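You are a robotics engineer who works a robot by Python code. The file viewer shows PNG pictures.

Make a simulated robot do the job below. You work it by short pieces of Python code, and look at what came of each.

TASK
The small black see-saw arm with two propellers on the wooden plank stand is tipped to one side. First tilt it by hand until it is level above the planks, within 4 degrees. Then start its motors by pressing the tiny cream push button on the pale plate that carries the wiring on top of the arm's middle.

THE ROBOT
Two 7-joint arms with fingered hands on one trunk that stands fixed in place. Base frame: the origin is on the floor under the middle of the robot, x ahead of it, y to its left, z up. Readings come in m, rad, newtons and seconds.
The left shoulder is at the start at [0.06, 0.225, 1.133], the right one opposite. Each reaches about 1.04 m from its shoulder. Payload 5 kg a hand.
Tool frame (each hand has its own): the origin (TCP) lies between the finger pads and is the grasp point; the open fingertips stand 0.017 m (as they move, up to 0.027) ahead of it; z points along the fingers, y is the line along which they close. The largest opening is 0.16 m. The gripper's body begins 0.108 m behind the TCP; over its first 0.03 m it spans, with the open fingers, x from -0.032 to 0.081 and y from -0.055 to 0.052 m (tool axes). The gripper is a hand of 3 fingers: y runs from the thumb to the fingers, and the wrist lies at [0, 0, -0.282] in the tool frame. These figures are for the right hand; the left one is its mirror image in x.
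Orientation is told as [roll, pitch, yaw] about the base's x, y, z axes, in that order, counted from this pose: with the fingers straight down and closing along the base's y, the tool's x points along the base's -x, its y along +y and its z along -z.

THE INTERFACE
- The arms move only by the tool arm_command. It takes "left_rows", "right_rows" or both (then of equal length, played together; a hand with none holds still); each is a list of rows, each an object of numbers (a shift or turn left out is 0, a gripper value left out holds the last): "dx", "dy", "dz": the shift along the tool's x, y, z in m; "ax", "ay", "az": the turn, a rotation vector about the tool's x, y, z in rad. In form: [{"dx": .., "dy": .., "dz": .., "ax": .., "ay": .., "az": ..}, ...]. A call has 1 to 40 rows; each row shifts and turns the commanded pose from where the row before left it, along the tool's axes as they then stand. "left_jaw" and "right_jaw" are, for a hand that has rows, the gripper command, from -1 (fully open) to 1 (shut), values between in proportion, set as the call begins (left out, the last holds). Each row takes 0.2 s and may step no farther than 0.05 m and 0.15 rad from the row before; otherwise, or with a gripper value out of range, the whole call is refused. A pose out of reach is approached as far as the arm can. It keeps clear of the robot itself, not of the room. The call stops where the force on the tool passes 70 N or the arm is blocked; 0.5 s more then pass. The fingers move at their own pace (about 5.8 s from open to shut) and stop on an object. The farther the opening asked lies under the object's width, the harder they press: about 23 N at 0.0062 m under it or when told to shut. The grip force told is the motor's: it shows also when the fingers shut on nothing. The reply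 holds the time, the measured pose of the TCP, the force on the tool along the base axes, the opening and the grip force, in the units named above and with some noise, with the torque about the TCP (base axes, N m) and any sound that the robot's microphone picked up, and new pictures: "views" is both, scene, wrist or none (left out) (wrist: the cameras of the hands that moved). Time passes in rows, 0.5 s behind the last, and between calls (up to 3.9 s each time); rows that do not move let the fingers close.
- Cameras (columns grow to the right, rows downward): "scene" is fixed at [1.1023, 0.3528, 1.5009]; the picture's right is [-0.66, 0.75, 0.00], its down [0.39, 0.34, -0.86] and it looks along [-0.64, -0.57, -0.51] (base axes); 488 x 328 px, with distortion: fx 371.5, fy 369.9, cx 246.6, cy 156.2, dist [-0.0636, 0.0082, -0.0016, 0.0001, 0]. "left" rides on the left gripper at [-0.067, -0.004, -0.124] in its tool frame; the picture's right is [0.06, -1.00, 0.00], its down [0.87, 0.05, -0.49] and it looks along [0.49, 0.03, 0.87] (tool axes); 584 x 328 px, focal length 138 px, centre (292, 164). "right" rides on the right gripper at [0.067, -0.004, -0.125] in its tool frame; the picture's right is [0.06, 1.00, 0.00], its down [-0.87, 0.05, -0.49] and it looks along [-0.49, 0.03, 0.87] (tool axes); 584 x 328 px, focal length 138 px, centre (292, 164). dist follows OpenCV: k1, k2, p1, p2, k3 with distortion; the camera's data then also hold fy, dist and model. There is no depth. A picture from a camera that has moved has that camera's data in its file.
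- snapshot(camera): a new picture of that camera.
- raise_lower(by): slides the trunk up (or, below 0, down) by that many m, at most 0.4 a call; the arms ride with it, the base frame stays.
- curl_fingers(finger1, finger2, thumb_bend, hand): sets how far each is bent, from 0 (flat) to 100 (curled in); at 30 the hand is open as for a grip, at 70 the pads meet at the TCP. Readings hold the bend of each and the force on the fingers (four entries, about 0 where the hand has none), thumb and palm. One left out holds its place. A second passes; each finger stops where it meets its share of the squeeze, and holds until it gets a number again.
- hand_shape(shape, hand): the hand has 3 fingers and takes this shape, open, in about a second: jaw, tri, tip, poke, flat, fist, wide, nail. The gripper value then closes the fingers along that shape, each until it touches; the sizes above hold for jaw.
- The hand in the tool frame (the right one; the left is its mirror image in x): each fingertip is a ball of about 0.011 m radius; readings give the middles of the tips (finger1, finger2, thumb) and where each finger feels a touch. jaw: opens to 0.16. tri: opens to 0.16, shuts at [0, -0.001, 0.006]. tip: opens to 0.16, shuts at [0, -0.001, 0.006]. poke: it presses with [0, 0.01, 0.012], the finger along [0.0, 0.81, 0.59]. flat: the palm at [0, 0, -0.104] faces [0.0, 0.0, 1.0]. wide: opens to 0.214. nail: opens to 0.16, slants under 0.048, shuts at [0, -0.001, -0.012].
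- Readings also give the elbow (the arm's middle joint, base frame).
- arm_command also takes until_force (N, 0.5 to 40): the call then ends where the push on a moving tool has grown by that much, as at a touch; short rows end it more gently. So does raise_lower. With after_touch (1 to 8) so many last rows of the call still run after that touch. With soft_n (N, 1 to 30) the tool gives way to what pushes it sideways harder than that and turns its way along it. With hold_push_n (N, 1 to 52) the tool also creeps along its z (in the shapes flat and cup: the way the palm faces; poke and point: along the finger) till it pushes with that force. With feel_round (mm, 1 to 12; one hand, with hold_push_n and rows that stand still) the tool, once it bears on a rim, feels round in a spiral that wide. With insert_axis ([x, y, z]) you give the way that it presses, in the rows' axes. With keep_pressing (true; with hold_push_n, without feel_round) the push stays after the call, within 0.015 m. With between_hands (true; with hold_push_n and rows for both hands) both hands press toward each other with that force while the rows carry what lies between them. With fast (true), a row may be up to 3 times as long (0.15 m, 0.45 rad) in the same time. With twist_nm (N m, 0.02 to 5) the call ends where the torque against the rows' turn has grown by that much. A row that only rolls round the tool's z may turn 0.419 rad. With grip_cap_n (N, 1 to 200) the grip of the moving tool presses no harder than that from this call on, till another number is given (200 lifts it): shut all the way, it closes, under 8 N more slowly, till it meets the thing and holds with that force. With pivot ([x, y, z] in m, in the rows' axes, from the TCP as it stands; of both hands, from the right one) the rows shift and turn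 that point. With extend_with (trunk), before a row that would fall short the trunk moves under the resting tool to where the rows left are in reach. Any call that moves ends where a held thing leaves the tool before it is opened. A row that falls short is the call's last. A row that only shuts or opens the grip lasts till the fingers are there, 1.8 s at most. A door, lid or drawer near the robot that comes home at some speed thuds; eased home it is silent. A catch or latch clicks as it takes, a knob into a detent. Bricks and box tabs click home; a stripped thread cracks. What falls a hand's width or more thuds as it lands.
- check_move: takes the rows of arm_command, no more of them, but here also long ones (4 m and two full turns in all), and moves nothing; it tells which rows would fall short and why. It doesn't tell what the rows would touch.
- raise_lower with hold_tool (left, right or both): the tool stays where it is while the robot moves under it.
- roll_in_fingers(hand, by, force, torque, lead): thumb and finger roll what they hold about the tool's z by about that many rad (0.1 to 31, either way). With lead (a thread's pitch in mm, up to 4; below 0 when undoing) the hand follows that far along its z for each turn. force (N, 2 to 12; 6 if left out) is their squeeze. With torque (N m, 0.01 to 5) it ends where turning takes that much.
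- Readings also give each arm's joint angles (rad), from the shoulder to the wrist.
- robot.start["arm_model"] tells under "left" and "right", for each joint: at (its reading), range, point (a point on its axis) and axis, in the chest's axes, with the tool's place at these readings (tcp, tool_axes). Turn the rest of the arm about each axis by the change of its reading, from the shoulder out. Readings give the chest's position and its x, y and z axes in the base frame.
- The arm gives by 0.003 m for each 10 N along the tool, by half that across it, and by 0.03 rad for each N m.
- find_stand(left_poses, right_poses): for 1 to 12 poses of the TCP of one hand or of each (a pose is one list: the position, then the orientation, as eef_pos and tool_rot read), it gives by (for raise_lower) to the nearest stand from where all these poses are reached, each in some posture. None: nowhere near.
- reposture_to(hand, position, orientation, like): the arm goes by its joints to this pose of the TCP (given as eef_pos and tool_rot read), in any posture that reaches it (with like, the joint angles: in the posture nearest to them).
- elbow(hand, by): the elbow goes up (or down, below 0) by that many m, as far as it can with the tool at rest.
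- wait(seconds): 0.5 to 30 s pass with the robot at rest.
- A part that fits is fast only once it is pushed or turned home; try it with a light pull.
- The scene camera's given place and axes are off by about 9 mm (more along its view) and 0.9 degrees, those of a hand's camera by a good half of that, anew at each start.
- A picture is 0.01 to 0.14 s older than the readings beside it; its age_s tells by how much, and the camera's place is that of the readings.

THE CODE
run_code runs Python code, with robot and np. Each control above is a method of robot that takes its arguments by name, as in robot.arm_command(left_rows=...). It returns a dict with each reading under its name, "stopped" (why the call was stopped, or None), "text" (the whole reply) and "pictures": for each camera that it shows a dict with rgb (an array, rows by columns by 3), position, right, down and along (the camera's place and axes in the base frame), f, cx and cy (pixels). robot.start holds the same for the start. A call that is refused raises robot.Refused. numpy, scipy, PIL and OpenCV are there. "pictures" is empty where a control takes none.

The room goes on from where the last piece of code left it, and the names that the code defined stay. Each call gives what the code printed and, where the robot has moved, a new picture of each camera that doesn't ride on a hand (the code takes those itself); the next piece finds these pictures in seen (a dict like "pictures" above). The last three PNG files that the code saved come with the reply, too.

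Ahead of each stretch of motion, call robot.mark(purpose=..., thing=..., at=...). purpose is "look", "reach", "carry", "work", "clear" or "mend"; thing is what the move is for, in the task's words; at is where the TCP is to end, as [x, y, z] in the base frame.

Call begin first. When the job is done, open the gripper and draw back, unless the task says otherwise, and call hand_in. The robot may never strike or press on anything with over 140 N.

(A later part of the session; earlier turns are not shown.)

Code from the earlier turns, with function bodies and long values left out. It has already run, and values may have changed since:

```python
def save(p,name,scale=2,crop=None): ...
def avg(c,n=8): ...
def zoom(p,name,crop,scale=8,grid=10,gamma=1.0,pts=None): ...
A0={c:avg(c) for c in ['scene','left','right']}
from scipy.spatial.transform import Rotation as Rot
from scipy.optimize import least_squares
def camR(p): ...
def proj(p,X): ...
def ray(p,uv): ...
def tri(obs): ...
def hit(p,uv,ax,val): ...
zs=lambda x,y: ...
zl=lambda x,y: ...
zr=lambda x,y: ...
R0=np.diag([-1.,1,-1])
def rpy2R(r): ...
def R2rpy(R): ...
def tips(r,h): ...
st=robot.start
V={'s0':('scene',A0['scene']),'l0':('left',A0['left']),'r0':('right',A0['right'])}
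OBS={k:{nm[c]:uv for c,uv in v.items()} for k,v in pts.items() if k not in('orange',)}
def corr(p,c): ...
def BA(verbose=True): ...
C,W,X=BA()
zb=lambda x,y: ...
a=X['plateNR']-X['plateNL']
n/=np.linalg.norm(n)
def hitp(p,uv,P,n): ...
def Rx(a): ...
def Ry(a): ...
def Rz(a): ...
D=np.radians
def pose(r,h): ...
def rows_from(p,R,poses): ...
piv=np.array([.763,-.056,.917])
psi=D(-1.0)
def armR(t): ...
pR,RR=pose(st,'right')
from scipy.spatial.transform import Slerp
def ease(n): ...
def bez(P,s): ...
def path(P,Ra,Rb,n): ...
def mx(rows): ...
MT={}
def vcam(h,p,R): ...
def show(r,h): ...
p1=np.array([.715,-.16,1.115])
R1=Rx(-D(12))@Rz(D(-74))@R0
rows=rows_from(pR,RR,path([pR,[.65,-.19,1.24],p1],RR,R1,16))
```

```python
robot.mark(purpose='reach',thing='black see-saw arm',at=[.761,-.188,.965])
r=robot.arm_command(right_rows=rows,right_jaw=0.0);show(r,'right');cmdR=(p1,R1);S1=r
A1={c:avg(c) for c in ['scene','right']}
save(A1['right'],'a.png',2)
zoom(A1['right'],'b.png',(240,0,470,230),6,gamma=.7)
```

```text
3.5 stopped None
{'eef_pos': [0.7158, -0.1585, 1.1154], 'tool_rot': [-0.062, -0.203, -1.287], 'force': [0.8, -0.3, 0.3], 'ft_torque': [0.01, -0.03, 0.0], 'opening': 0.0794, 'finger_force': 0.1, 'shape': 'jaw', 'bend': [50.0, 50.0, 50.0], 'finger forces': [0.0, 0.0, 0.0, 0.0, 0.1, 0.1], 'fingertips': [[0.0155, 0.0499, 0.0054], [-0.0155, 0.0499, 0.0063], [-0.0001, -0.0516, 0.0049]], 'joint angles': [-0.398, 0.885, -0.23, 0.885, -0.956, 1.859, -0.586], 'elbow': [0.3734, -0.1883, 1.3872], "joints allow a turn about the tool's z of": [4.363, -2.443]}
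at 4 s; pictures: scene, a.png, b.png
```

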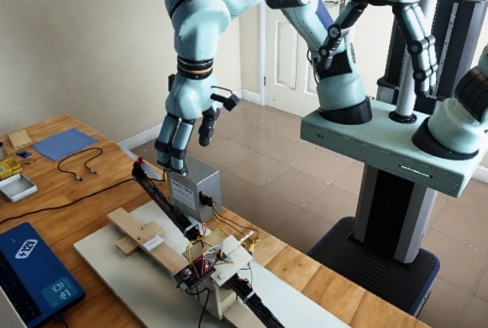

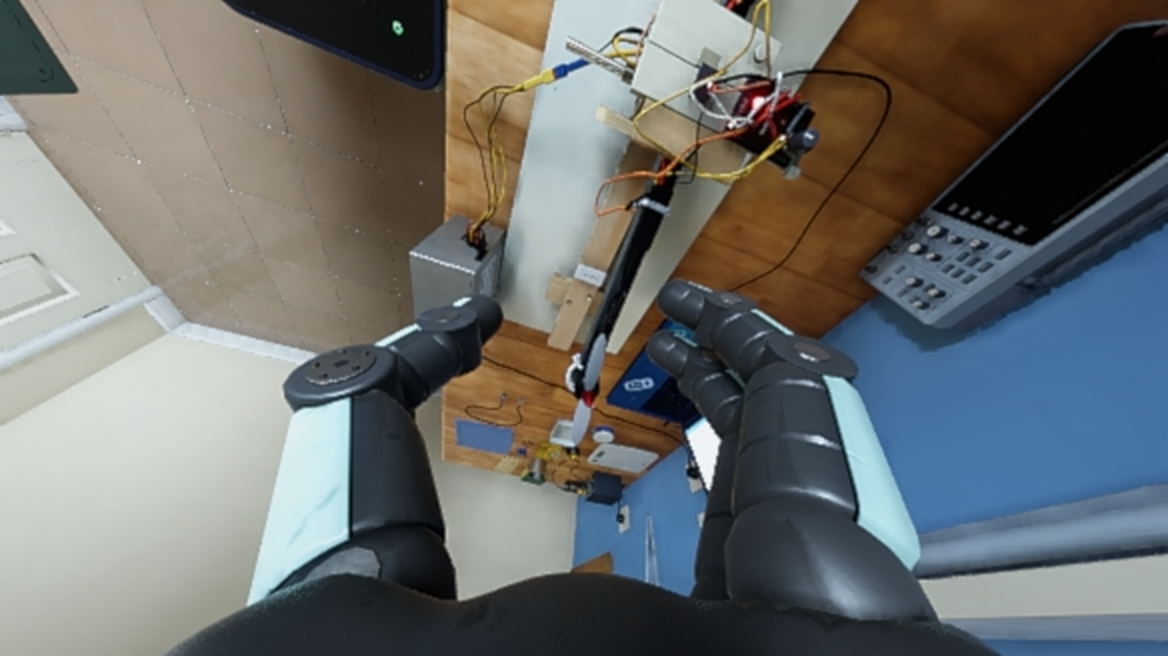

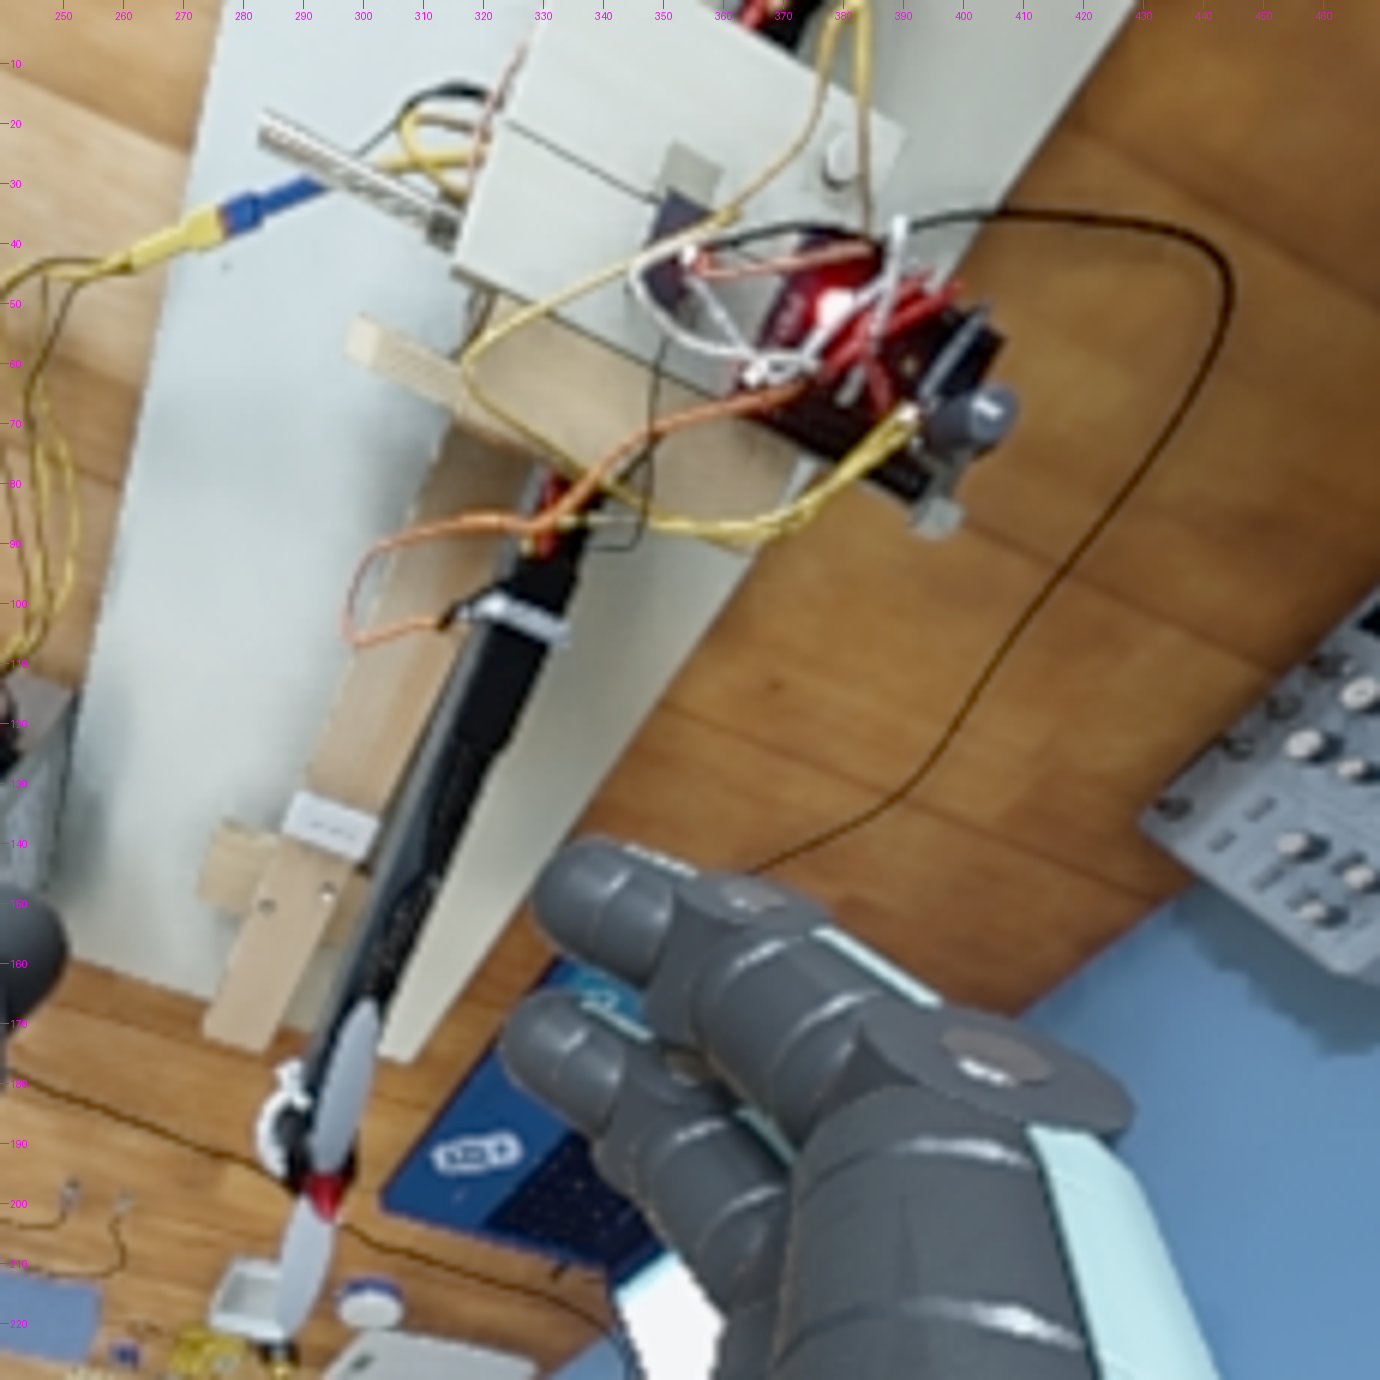

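```python
V['r1']=('right',A1['right'])
z1=lambda x,y:(240+x/6-.5,y/6-.5)
def add(v,f,**kw):
    for k,uv in kw.items(): OBS.setdefault(k,{})[v]=f(*uv)
add('r1',z1,screw1=(328,895),screw2=(267,906),label=(329,827),plankRn=(201,1037),plankRf=(262,1052),boardRf=(410,1063),red=(322,1198),tip2=(371,1000),plateNR=(452,263),stick=(261,125),btn=(846,157),plateFL=(907,128),line=(505,122),knob=(992,410),psuA=(73,690),conn=(937,515))
add('s0',zb,btn=(614,670),plateFL=(604,785),line=(826,318),knob=(243,620))
add('l0',zl,line=(770,143))
OBS['led']['r1']=(398/2-.5,27/2-.5)
OBS['psuB']['r1']=(410/2-.5,252/2-.5)
del OBS['psuA']['r1']
C,W,X=BA()
zoom(A1['scene'],'a.png',(120,100,230,250),8,gamma=.55,pts=proj(W['s0'],tips(S1,'right')))
zoom(A1['right'],'b.png',(260,70,360,210),9,gamma=.45)
```

```text
scene [-0.0043  0.0014  0.0007 -0.0211 -0.0207  0.0147]
left [-0.0043 -0.0005 -0.0041 -0.0022  0.0018 -0.0024]
right [-0.0024 -0.0015  0.0026  0.0018  0.0135  0.0002]
psuA [ 0.5959 -0.3071  0.8964] {'s0': (-0.0, -0.1), 'l0': (-0.0, -0.0), 'r0': (-0.0, 0.0)}
psuB [ 0.5107 -0.3089  0.8964] {'s0': (-0.1, 0.2), 'l0': (0.1, -0.1), 'r0': (0.1, -0.0), 'r1': (-0.3, 0.0)}
psuC [ 0.513  -0.4488  0.8966] {'s0': (0.1, -0.0), 'l0': (-0.3, -0.1), 'r0': (-0.5, 0.2)}
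psuD [ 0.597  -0.4468  0.8962] {'s0': (0.2, 0.0), 'l0': (0.3, -0.2), 'r0': (0.3, -0.3)}
plankRf [ 0.7805 -0.5098  0.793 ] {'s0': (0.1, -0.1), 'l0': (-0.1, 0.0), 'r0': (0.0, 0.1), 'r1': (0.1, 0.3)}
plankRn [ 0.7323 -0.5098  0.7928] {'s0': (0.1, -0.2), 'l0': (0.1, -0.2), 'r0': (0.0, 0.1), 'r1': (-0.1, -0.2)}
screw1 [ 0.7753 -0.3559  0.7932] {'s0': (-0.1, 0.1), 'l0': (0.2, 0.1), 'r0': (-0.2, 0.1), 'r1': (-0.0, -0.4)}
screw2 [ 0.7439 -0.3816  0.7933] {'s0': (0.2, 0.5), 'l0': (0.2, 0.3), 'r0': (-0.0, 0.0), 'r1': (0.1, 0.4)}
boardRf [ 0.8964 -0.503   0.7614] {'s0': (-0.3, -0.2), 'r0': (0.3, -0.1), 'r1': (-0.2, -0.4)}
red [ 0.7613 -0.2842  1.0682] {'s0': (0.3, -0.1), 'r0': (-0.3, -0.1), 'r1': (0.3, 0.1)}
tip1 [ 0.7704 -0.3448  1.0836] {'s0': (-0.2, -0.1), 'r0': (0.3, -0.3)}
tip2 [ 0.7538 -0.2274  1.0366] {'s0': (0.1, 0.2), 'r0': (0.0, 0.2), 'r1': (-0.1, 0.2)}
plateNL [ 0.7116 -0.0041  0.9175] {'s0': (-0.1, -0.0), 'l0': (-0.1, 0.0)}
plateNR [ 0.7087 -0.0657  0.9437] {'s0': (-0.0, 0.1), 'l0': (-0.1, -0.4), 'r1': (-0.3, -0.1)}
stick [ 0.6532 -0.0566  0.9178] {'s0': (-1.1, -0.2), 'l0': (-0.2, 0.8), 'r1': (0.2, -0.2)}
label [ 0.7604 -0.3099  0.7969] {'s0': (0.0, -0.1), 'l0': (-0.0, 0.2), 'r0': (-0.2, 0.1), 'r1': (0.3, 0.0)}
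blue [ 0.6543 -0.0678  0.8247] {'l0': (-0.0, 0.0), 'r0': (-0.0, 0.1)}
estop [0.1628 0.1342 0.245 ] {'l0': (0.0, -0.0), 'r0': (0.0, -0.0)}
led [ 0.1683 -0.1357  0.2602] {'l0': (-0.0, 0.2), 'r0': (0.3, -0.1), 'r1': (0.1, 0.2)}
btn [ 0.7922 -0.0152  0.9279] {'r1': (-0.0, -0.0), 's0': (-0.0, -0.0)}
plateFL [ 0.8057 -0.0044  0.9185] {'r1': (0.0, 0.1), 's0': (0.1, 0.0)}
line [ 0.7103 -0.0383  0.9357] {'r1': (-0.1, 0.1), 's0': (0.5, 0.0), 'l0': (-0.0, -0.4)}
knob [ 0.8452 -0.0465  0.9639] {'r1': (-0.0, -0.1), 's0': (-0.1, -0.0)}
[array([-0.1,  0.2]), array([-0.2,  0.2]), array([-0.7,  0.4]), array([ 0.7, -0.6]), array([ 0.2, -0.1])]
at 4 s; pictures: a.png, b.png
```

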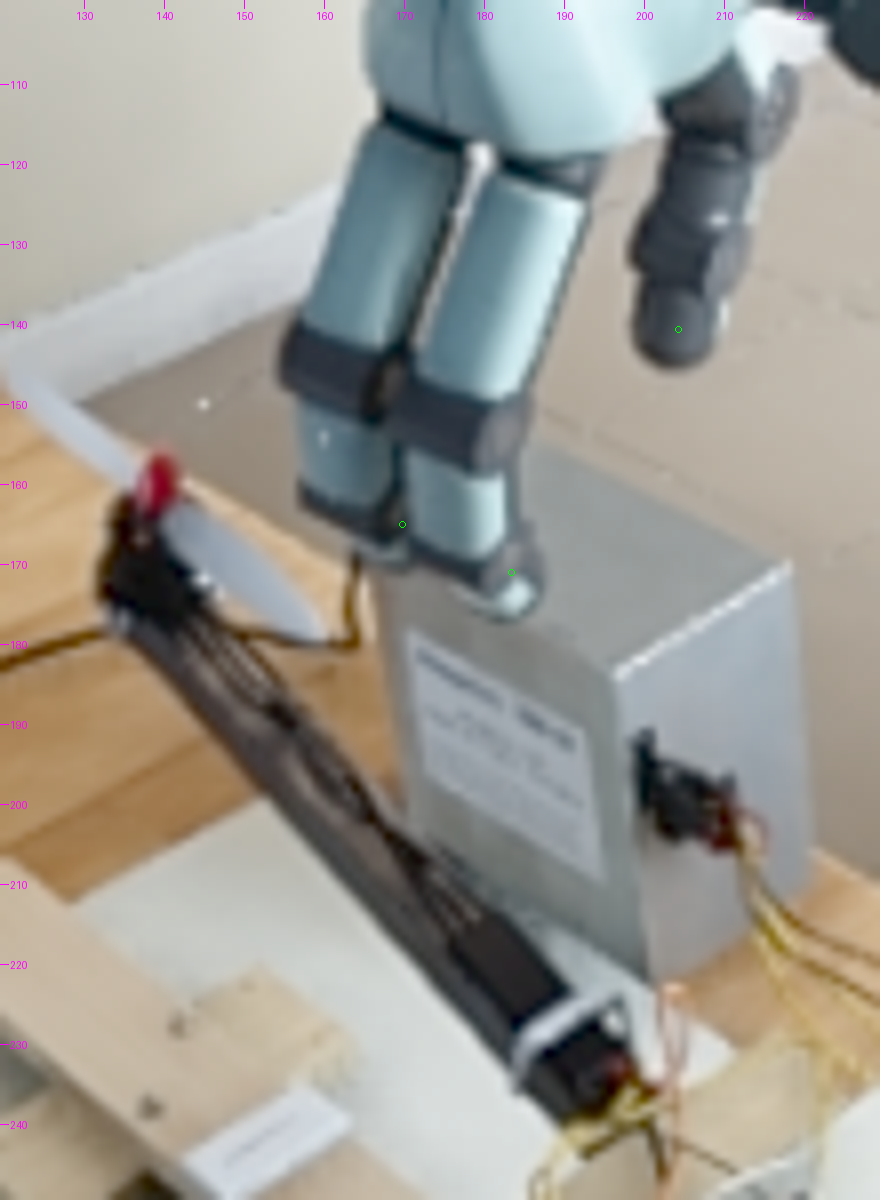

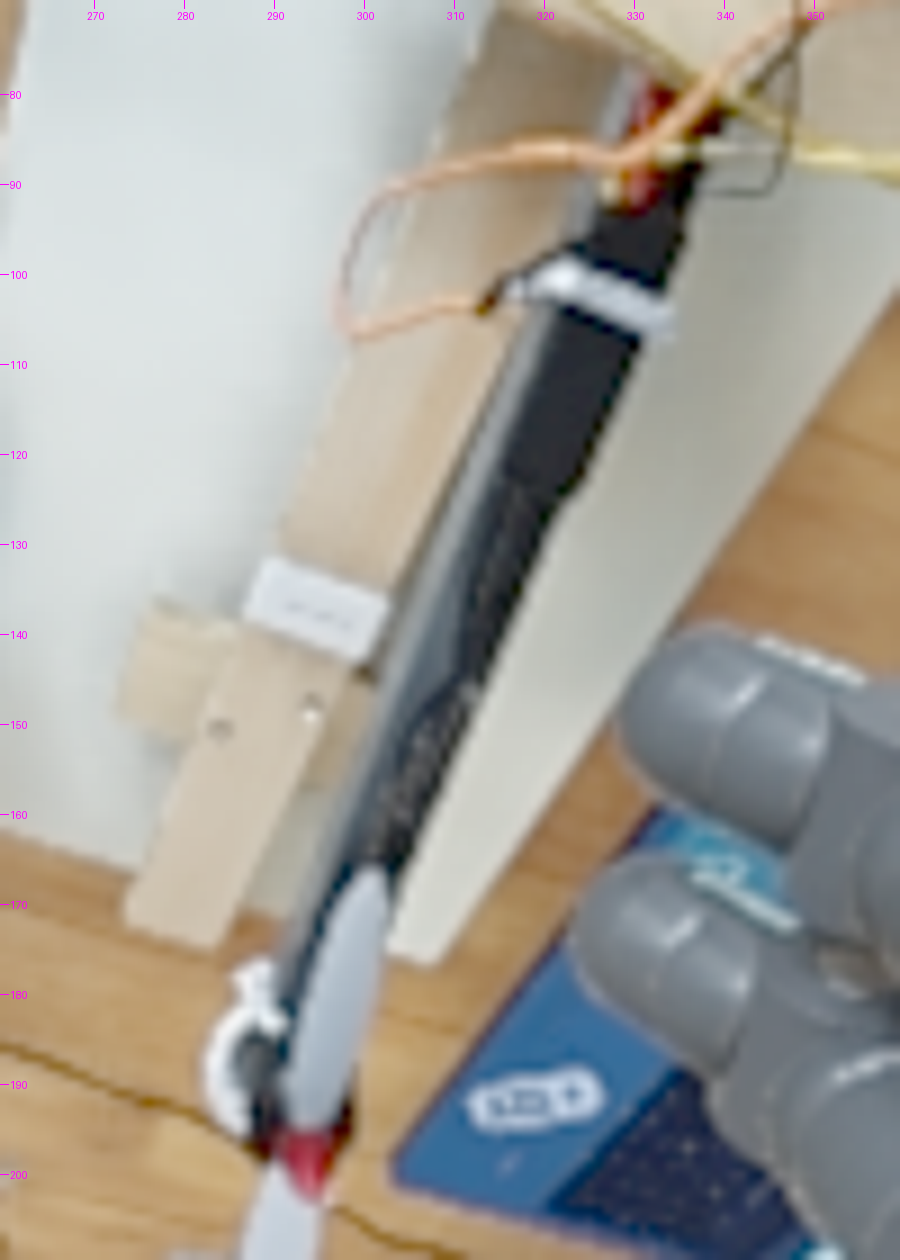

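```python
f1=lambda x,y:(120+x/8-.5,100+y/8-.5);f2=lambda x,y:(260+x/9-.5,70+y/9-.5)
E=[('s0',1,0,[f1(140,652),f1(272,800),f1(500,1058),zs(1000,1127),zs(790,885)]),
('r1',-1,0,[f2(520,335),f2(278,960),f2(400,640)]),('r1',-1,1,[f2(555,320),f2(345,850)]),('r1',1,1,[f2(540,550),f2(400,888)]),
('r0',-1,0,[zr(500,765),zr(750,705)]),('r0',-1,1,[zr(520,783),zr(760,724)]),('l0',-1,0,[zl(690,66),zl(570,92),zl(400,124)])]
def res(x):
    t,xc,w,zb_,zt,ps=x;A=Rz(ps)@Rx(-t);P=np.array([xc,-.058,.918]);r=[]
    for v,s,top,uvs in E:
        Q=P+A@[s*w/2,0,zt if top else zb_]
        for uv in uvs:
            n=np.cross(ray(W[v],uv),A[:,1]);n/=np.linalg.norm(n);r.append((Q-W[v]['position'])@n*1000)
    return np.array(r)
s=least_squares(res,[D(22),.763,.02,-.01,.01,D(-1)],x_scale=.01);print(s.x,np.degrees(s.x[[0,5]]),s.fun.round(1))
t0=s.x[0];psi=s.x[5];piv=np.array([s.x[1],-.058,.918])
for k in ['red','tip1','tip2','plateNL','plateNR','plateFL','line','btn','knob','stick']: print(k,armR(t0).T@(X[k]-piv))
print('plankL',hit(W['l0'],zl(36,92),2,.793),hit(W['l0'],zl(62,190),2,.793))
o=tri([(W['r1'],f2(350,335)),(W['r0'],zr(700,578))]);print(o,armR(t0).T@(o[0]-piv))
o=tri([(W['r1'],f2(580,490)),(W['s0'],f1(448,930))]);print(o,armR(t0).T@(o[0]-piv))
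for uv in (z1(261,125),z1(340,168),z1(440,222)): print(hit(W['r1'],uv,2,.918))
for uv in (zb(965,185),zb(835,290)): print(hit(W['s0'],uv,2,.918))
for uv in (zl(779,278),zl(787,150)): print(hit(W['l0'],uv,2,.918))
```

```text
[ 0.4005  0.7659  0.0179 -0.0097  0.0048 -0.0179] [22.9476 -1.0264] [-0.9 -0.2  0.2 -1.   0.6  1.3  0.1  1.2 -1.  -1.7  0.9  0.4 -0.7 -1.4  0.7 -0.3  1.8  1.3 -1.7]
red [-0.0005 -0.2669  0.0501]
tip1 [ 0.0096 -0.3285  0.0407]
tip2 [-0.009  -0.2024  0.0431]
plateNL [-0.0552  0.049   0.0202]
plateNR [-0.057  -0.018   0.0203]
plateFL [0.0389 0.0498 0.0216]
line [-0.056   0.0103  0.0236]
btn [0.0255 0.036  0.0259]
knob [ 0.0791 -0.006   0.0473]
stick [-0.1127 -0.0005 -0.0004]
plankL [0.7978 0.3979 0.793 ] [0.7497 0.3993 0.793 ]
(array([ 0.7207, -0.1722,  0.8996]), [array([-1., -2.]), array([-0.7,  0.8])]) [-0.0432 -0.0987 -0.0618]
(array([ 0.7718, -0.1626,  0.9814]), [array([0.1, 0.8]), array([0.6, 0.3])]) [ 0.0078 -0.121   0.0177]
[ 0.653 -0.057  0.918]
[ 0.675  -0.0576  0.918 ]
[ 0.704  -0.0584  0.918 ]
[ 0.653  -0.0553  0.918 ]
[ 0.6918 -0.0553  0.918 ]
[ 0.6559 -0.0561  0.918 ]
[ 0.7106 -0.0531  0.918 ]
at 4 s; pictures: none, as the robot has not moved
```

```python
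piv=np.array([.766,-.0565,.918]);G=np.array([0,-.144,.003])
def grip(t,off=(0,0,0)):
    A=armR(t);return piv+A@(G+np.array(off)),A@Rz(D(-90))@R0
pg,Rg=grip(t0)
sl=Slerp([0,1],Rot.from_matrix([R1,Rg]))
ps=[(bez([p1,grip(t0,(0,0,.09))[0],grip(t0,(0,0,.06))[0],pg],s),sl(1-(1-s)**2).as_matrix()) for s in ease(11)]
rows=rows_from(*cmdR,ps);print(mx(rows),pg)
c=robot.check_move(right_rows=rows);print(c['text'])
if 'every row is in reach' in c['text']:
    robot.mark(purpose='reach',thing='black see-saw arm',at=pg.tolist())
    r=robot.arm_command(right_rows=rows,right_jaw=0.35);show(r,'right');cmdR=(pg,Rg);S2=r
    print(R2rpy(Rg))
    A2={c:avg(c) for c in ['scene','right']}
    zoom(A2['right'],'a.png',(180,0,420,240),5,gamma=.55)
    zoom(A2['scene'],'b.png',(110,130,270,300),6,gamma=.55)
```

```text
(np.float64(0.01941606762169398), np.float64(0.06475354594937849)) [ 0.7636 -0.1879  0.9769]
every row is in reach
right fingertips at the last pose, as now bent (base frame): [[0.813, -0.177, 0.965], [0.813, -0.204, 0.977], [0.711, -0.188, 0.972]]
6.1 stopped None
{'eef_pos': [0.7636, -0.1875, 0.9771], 'tool_rot': [-0.001, -0.397, -1.59], 'force': [0.1, -0.7, -0.3], 'ft_torque': [-0.02, -0.01, -0.01], 'opening': 0.0522, 'finger_force': 0.0, 'shape': 'jaw', 'bend': [57.0, 57.0, 57.0], 'finger forces': [0.0, 0.1, 0.1, 0.1, 0.0, 0.0], 'fingertips': [[0.0153, 0.0374, 0.0058], [-0.0152, 0.0375, 0.006], [0.0, -0.0378, 0.0055]], 'joint angles': [-0.351, 1.157, -0.311, 0.782, -0.967, 1.695, -0.182], 'elbow': [0.4241, -0.1528, 1.2946], "joints allow a turn about the tool's z of": [3.491, -2.793]}
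[ 0.     -0.4005 -1.5887]
at 6 s; pictures: scene, a.png, b.png
```

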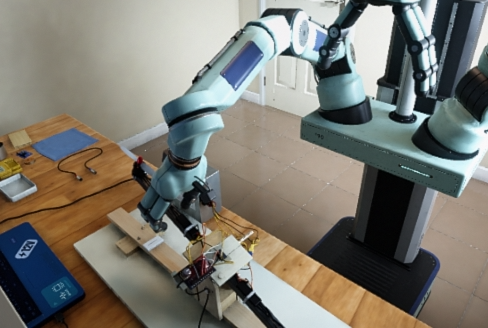

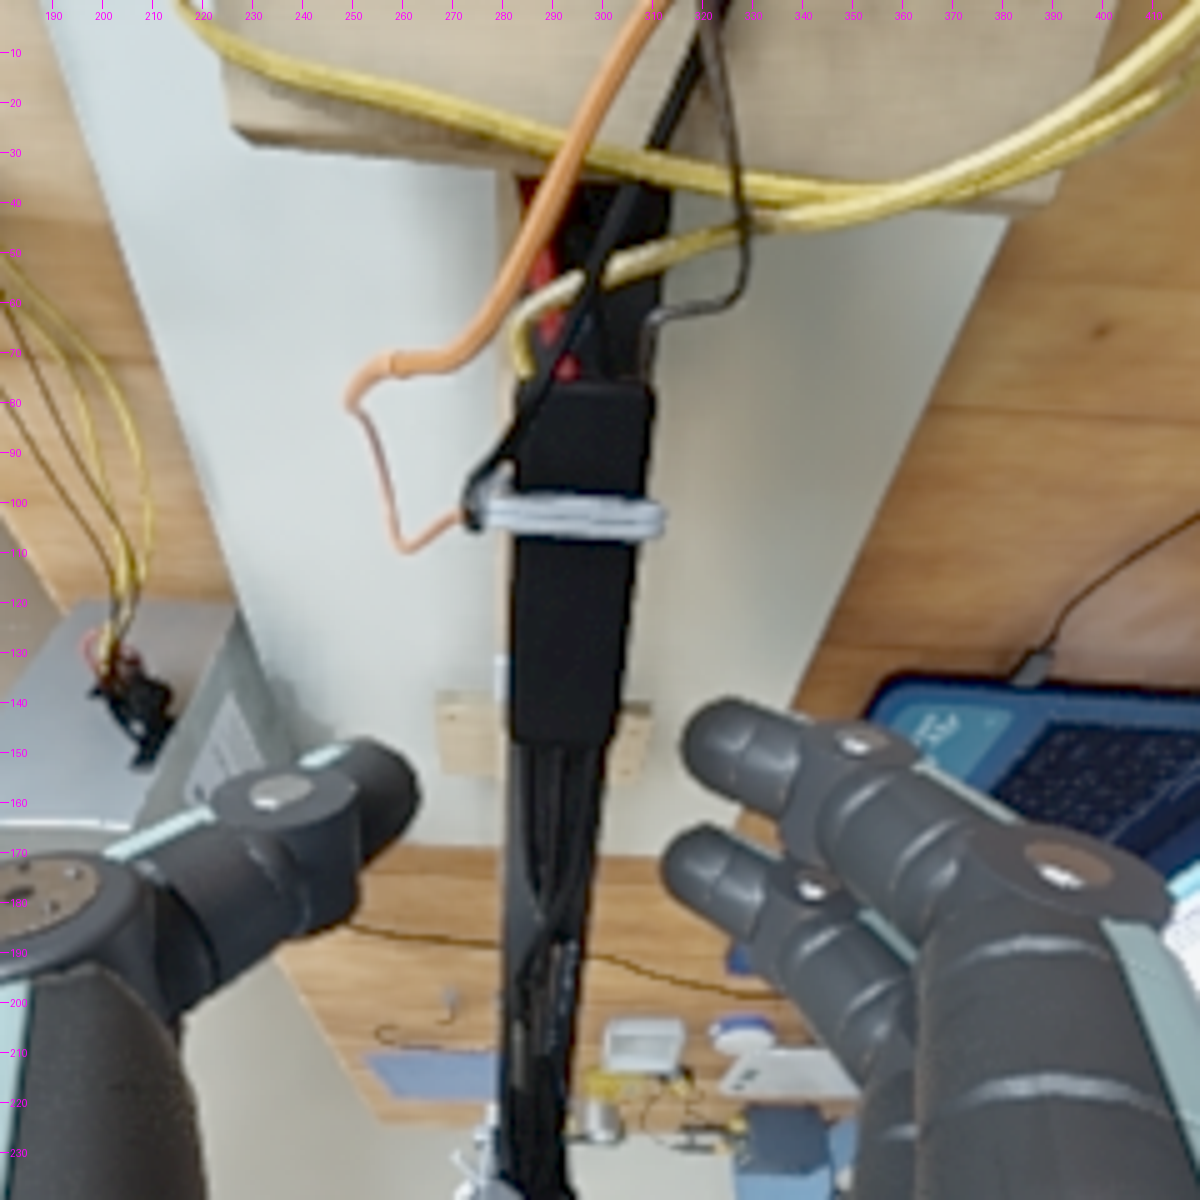

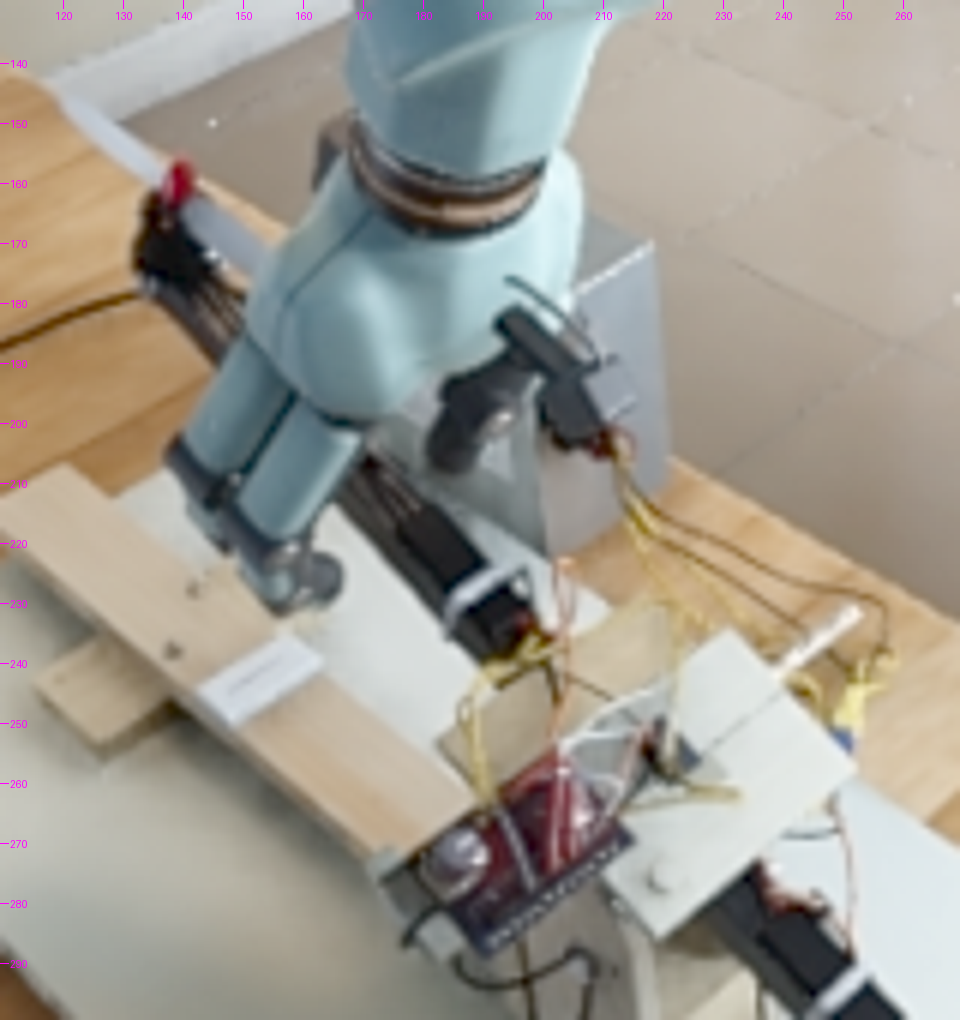

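```python
r=robot.arm_command(right_rows=[{}],right_jaw=1.0,grip_cap_n=10);show(r,'right');S3=r
A3={c:avg(c,4) for c in ['scene','right']}
zoom(A3['right'],'a.png',(180,0,420,240),4,gamma=.55)
zoom(A3['scene'],'b.png',(110,130,270,300),6,gamma=.55)
```

```text
8.3 stopped None
{'eef_pos': [0.7632, -0.1876, 0.9769], 'tool_rot': [-0.003, -0.397, -1.59], 'force': [-1.8, 0.8, 0.5], 'mean force': [-0.24, 0.38, -0.18], 'ft_torque': [-0.01, -0.01, 0.02], 'opening': 0.0173, 'finger_force': 10.1, 'shape': 'jaw', 'bend': [65.0, 65.0, 67.0], 'finger forces': [4.0, 3.7, 0.1, 0.0, 9.1, 0.0], 'fingertips': [[0.0143, 0.0191, 0.0057], [-0.0148, 0.02, 0.0056], [0.0004, -0.0186, 0.0051]], 'touch': [[0.0155, 0.0127, 0.0063], [-0.0146, 0.0119, 0.0065], [-0.0003, -0.0086, 0.0052]], 'joint angles': [-0.351, 1.154, -0.309, 0.787, -0.965, 1.691, -0.18], 'elbow': [0.4225, -0.155, 1.2946], "joints allow a turn about the tool's z of": [3.491, -2.793]}
at 8 s; pictures: scene, a.png, b.png
```

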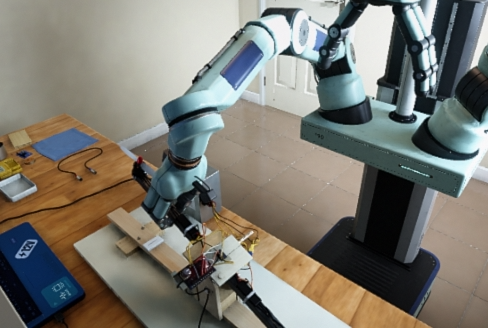

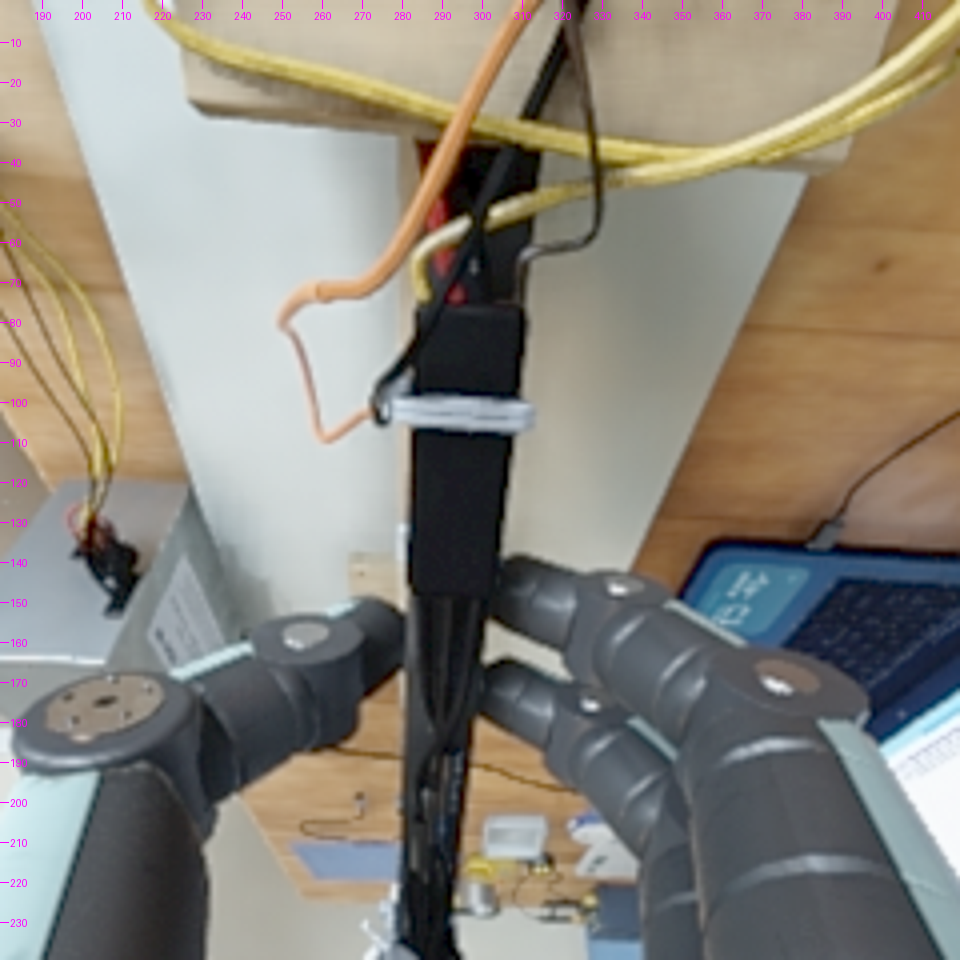

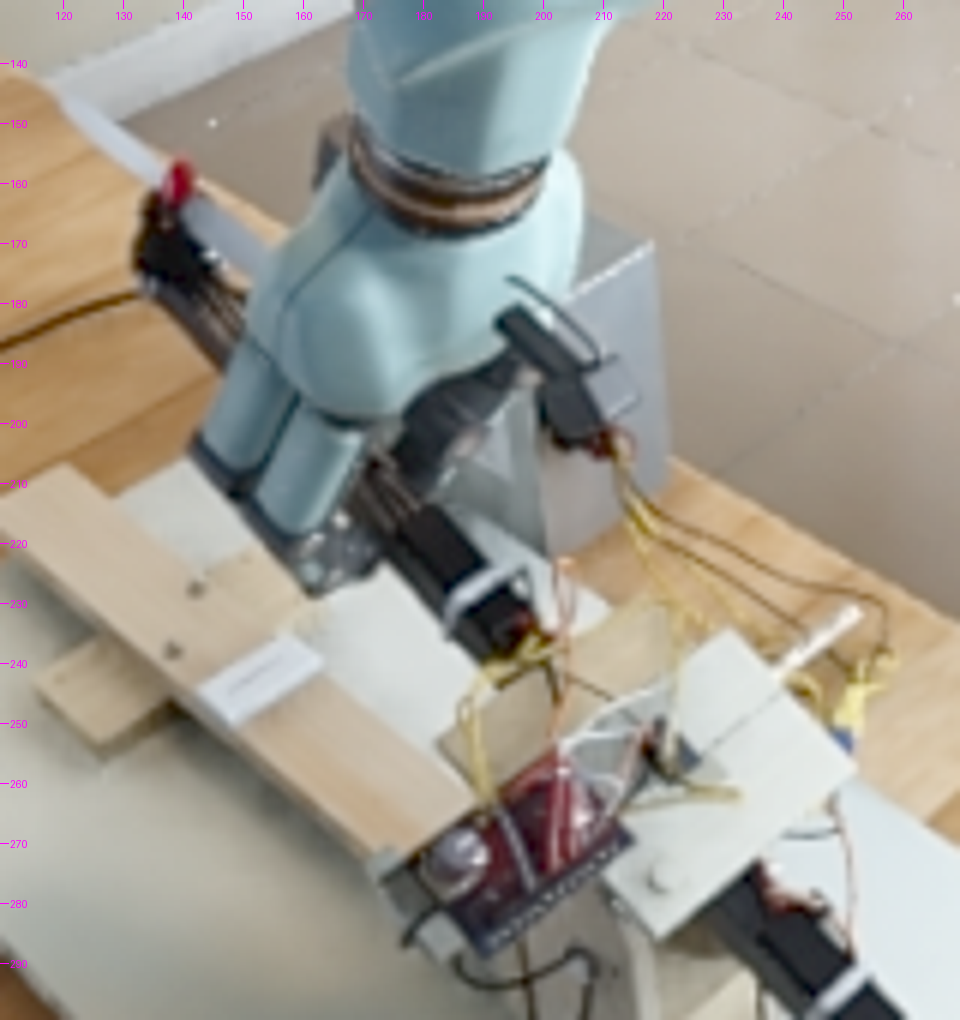

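```python
ps=[grip(t0*(1-s)) for s in ease(14)]
rows=rows_from(*cmdR,ps);print(mx(rows))
c=robot.check_move(right_rows=rows);print(c['text'])
if 'every row is in reach' in c['text']:
    robot.mark(purpose='work',thing='black see-saw arm',at=ps[-1][0].tolist())
    r=robot.arm_command(right_rows=rows,until_force=15);show(r,'right');cmdR=ps[-1];S4=r
    A4={c:avg(c) for c in ['scene','right','left']}
    zoom(A4['right'],'a.png',(180,0,420,240),4,gamma=.55)
    zoom(A4['scene'],'b.png',(80,150,340,328),5,gamma=.7)
    zoom(A4['left'],'c.png',(190,0,490,110),5,gamma=.8)
```

```text
(np.float64(0.00641766084985174), np.float64(0.044561107473744754))
every row is in reach
right fingertips at the last pose, as now bent (base frame): [[0.783, -0.185, 0.915], [0.783, -0.215, 0.915], [0.745, -0.199, 0.916]]
11.8 stopped None
{'eef_pos': [0.7626, -0.1986, 0.9217], 'tool_rot': [0.0, -0.002, -1.586], 'force': [-2.4, 2.3, -0.3], 'ft_torque': [0.05, 0.0, 0.02], 'opening': 0.0173, 'finger_force': 10.4, 'shape': 'jaw', 'bend': [65.0, 65.0, 67.0], 'finger forces': [3.9, 3.8, 0.0, 0.1, 10.0, 0.0], 'fingertips': [[0.0143, 0.0191, 0.0057], [-0.0148, 0.02, 0.0056], [0.0002, -0.0166, 0.0041]], 'touch': [[0.0152, 0.0125, 0.0053], [-0.0147, 0.0119, 0.0062], [0.0002, -0.0081, 0.0051]], 'joint angles': [-0.108, 1.045, -0.091, 0.958, -0.693, 1.393, -0.199], 'elbow': [0.4226, -0.2484, 1.3004], "joints allow a turn about the tool's z of": [4.363, -2.967]}
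at 12 s; pictures: scene, a.png, b.png, c.png
```

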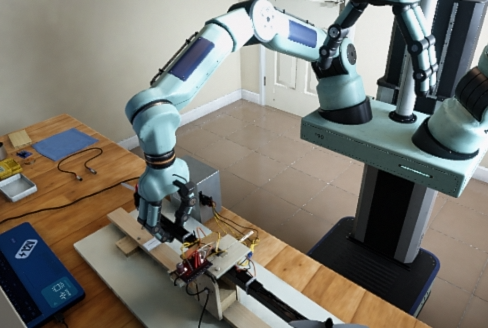

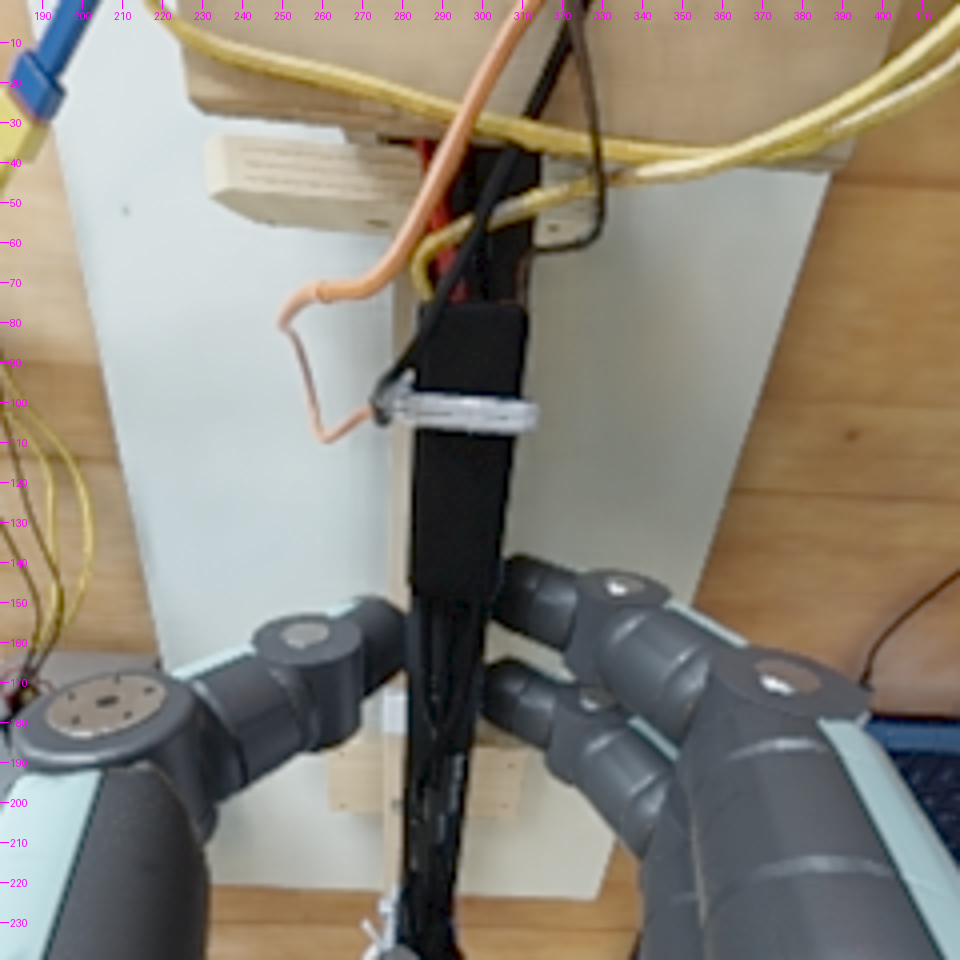

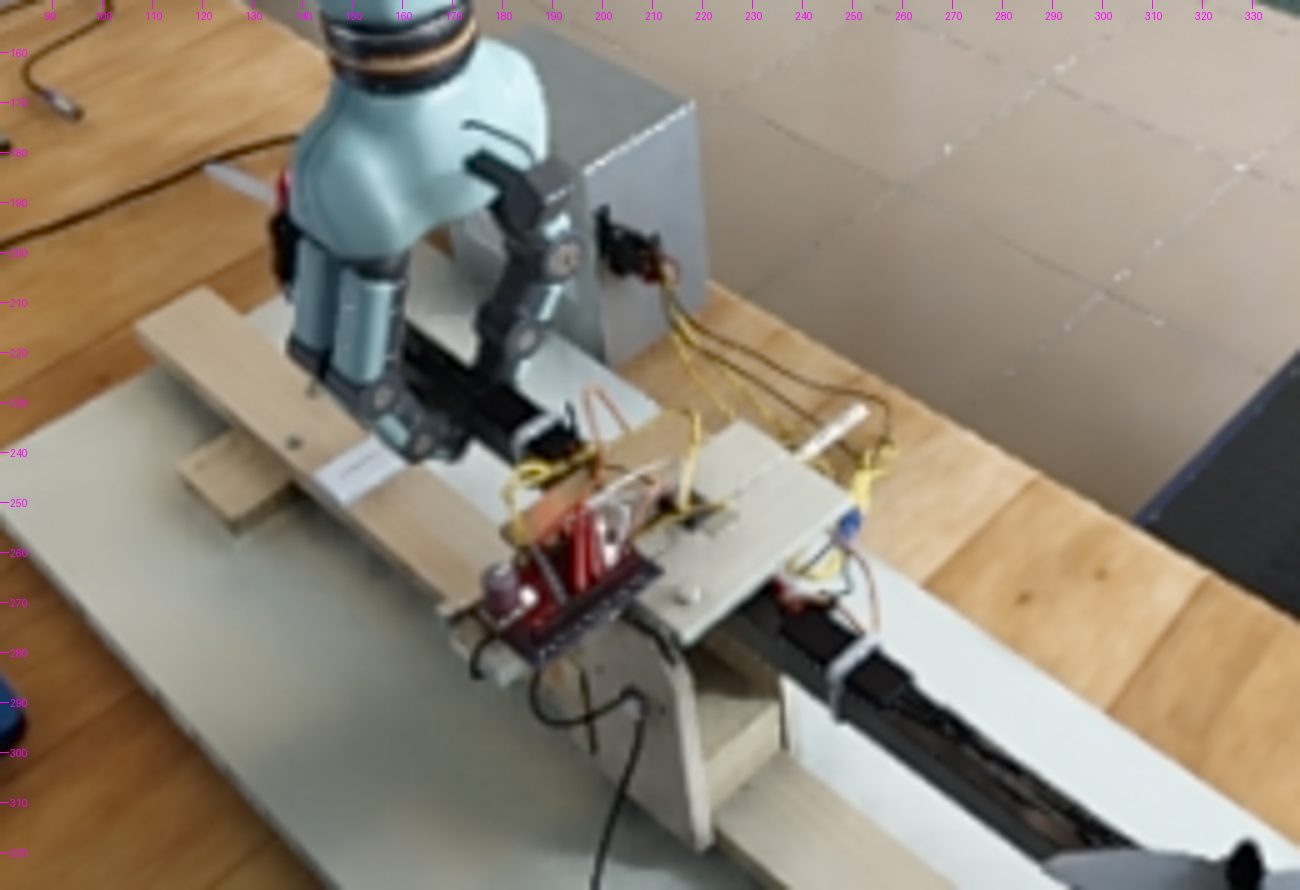

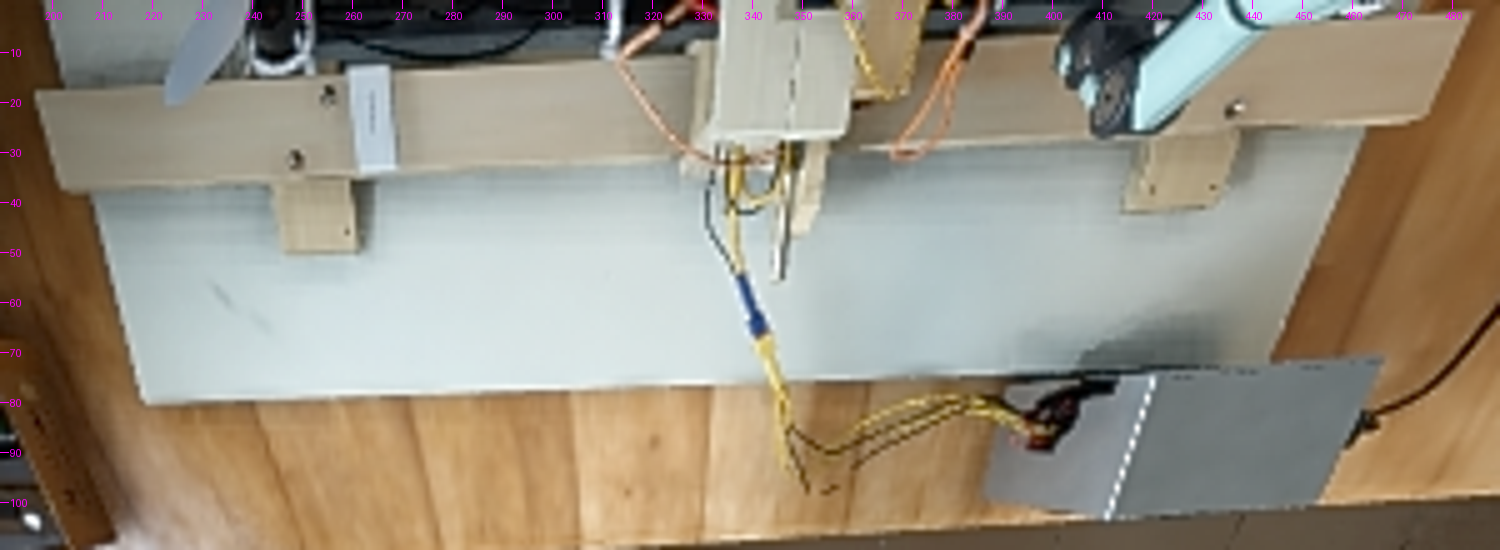

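```python
f4=lambda x,y:(80+x/5-.5,150+y/5-.5)
nx=armR(0)[:,0]
a=hitp(W['s0'],f4(286,170),piv,nx);b=hitp(W['s0'],f4(1247,842),piv,nx);print(a,b,np.degrees(np.arctan2(a[2]-b[2],b[1]-a[1])))
e=[hitp(W['s0'],f4(*uv),piv+.01*nx,nx) for uv in [(480,441),(512,463),(850,722),(1030,866)]];print(np.array(e),np.degrees(np.arctan2(e[0][2]-e[-1][2],e[-1][1]-e[0][1])))
piv0=np.array([.7659,-.058,.918])
LOC={k:armR(t0).T@(X[k]-piv) for k in ['red','tip1','tip2','plateNL','plateNR','plateFL','line','btn','knob']}
LV={k:piv+armR(0)@v for k,v in LOC.items()};print(LV)
zoom(A4['scene'],'b.png',(110,175,270,300),8,gamma=.7,pts=proj(W['s0'],list(LV.values())))
```

```text
[ 0.7612 -0.3222  0.9844] [0.7707 0.2062 0.981 ] 0.37084719322059406
[[ 0.7739 -0.1765  0.9107]
 [ 0.7743 -0.1536  0.9125]
 [ 0.7778  0.0466  0.9107]
 [ 0.7794  0.1323  0.9053]] 1.0070787021474206
{'red': array([ 0.7606, -0.3247,  0.9675]), 'tip1': array([ 0.7696, -0.3865,  0.9581]), 'tip2': array([ 0.7532, -0.2601,  0.9605]), 'plateNL': array([ 0.7116, -0.0079,  0.9376]), 'plateNR': array([ 0.7086, -0.0749,  0.9377]), 'plateFL': array([ 0.8057, -0.0088,  0.939 ]), 'line': array([ 0.7101, -0.0466,  0.941 ]), 'btn': array([ 0.792 , -0.0224,  0.9433]), 'knob': array([ 0.8449, -0.0653,  0.9647])}
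at 12 s; pictures: b.png
```

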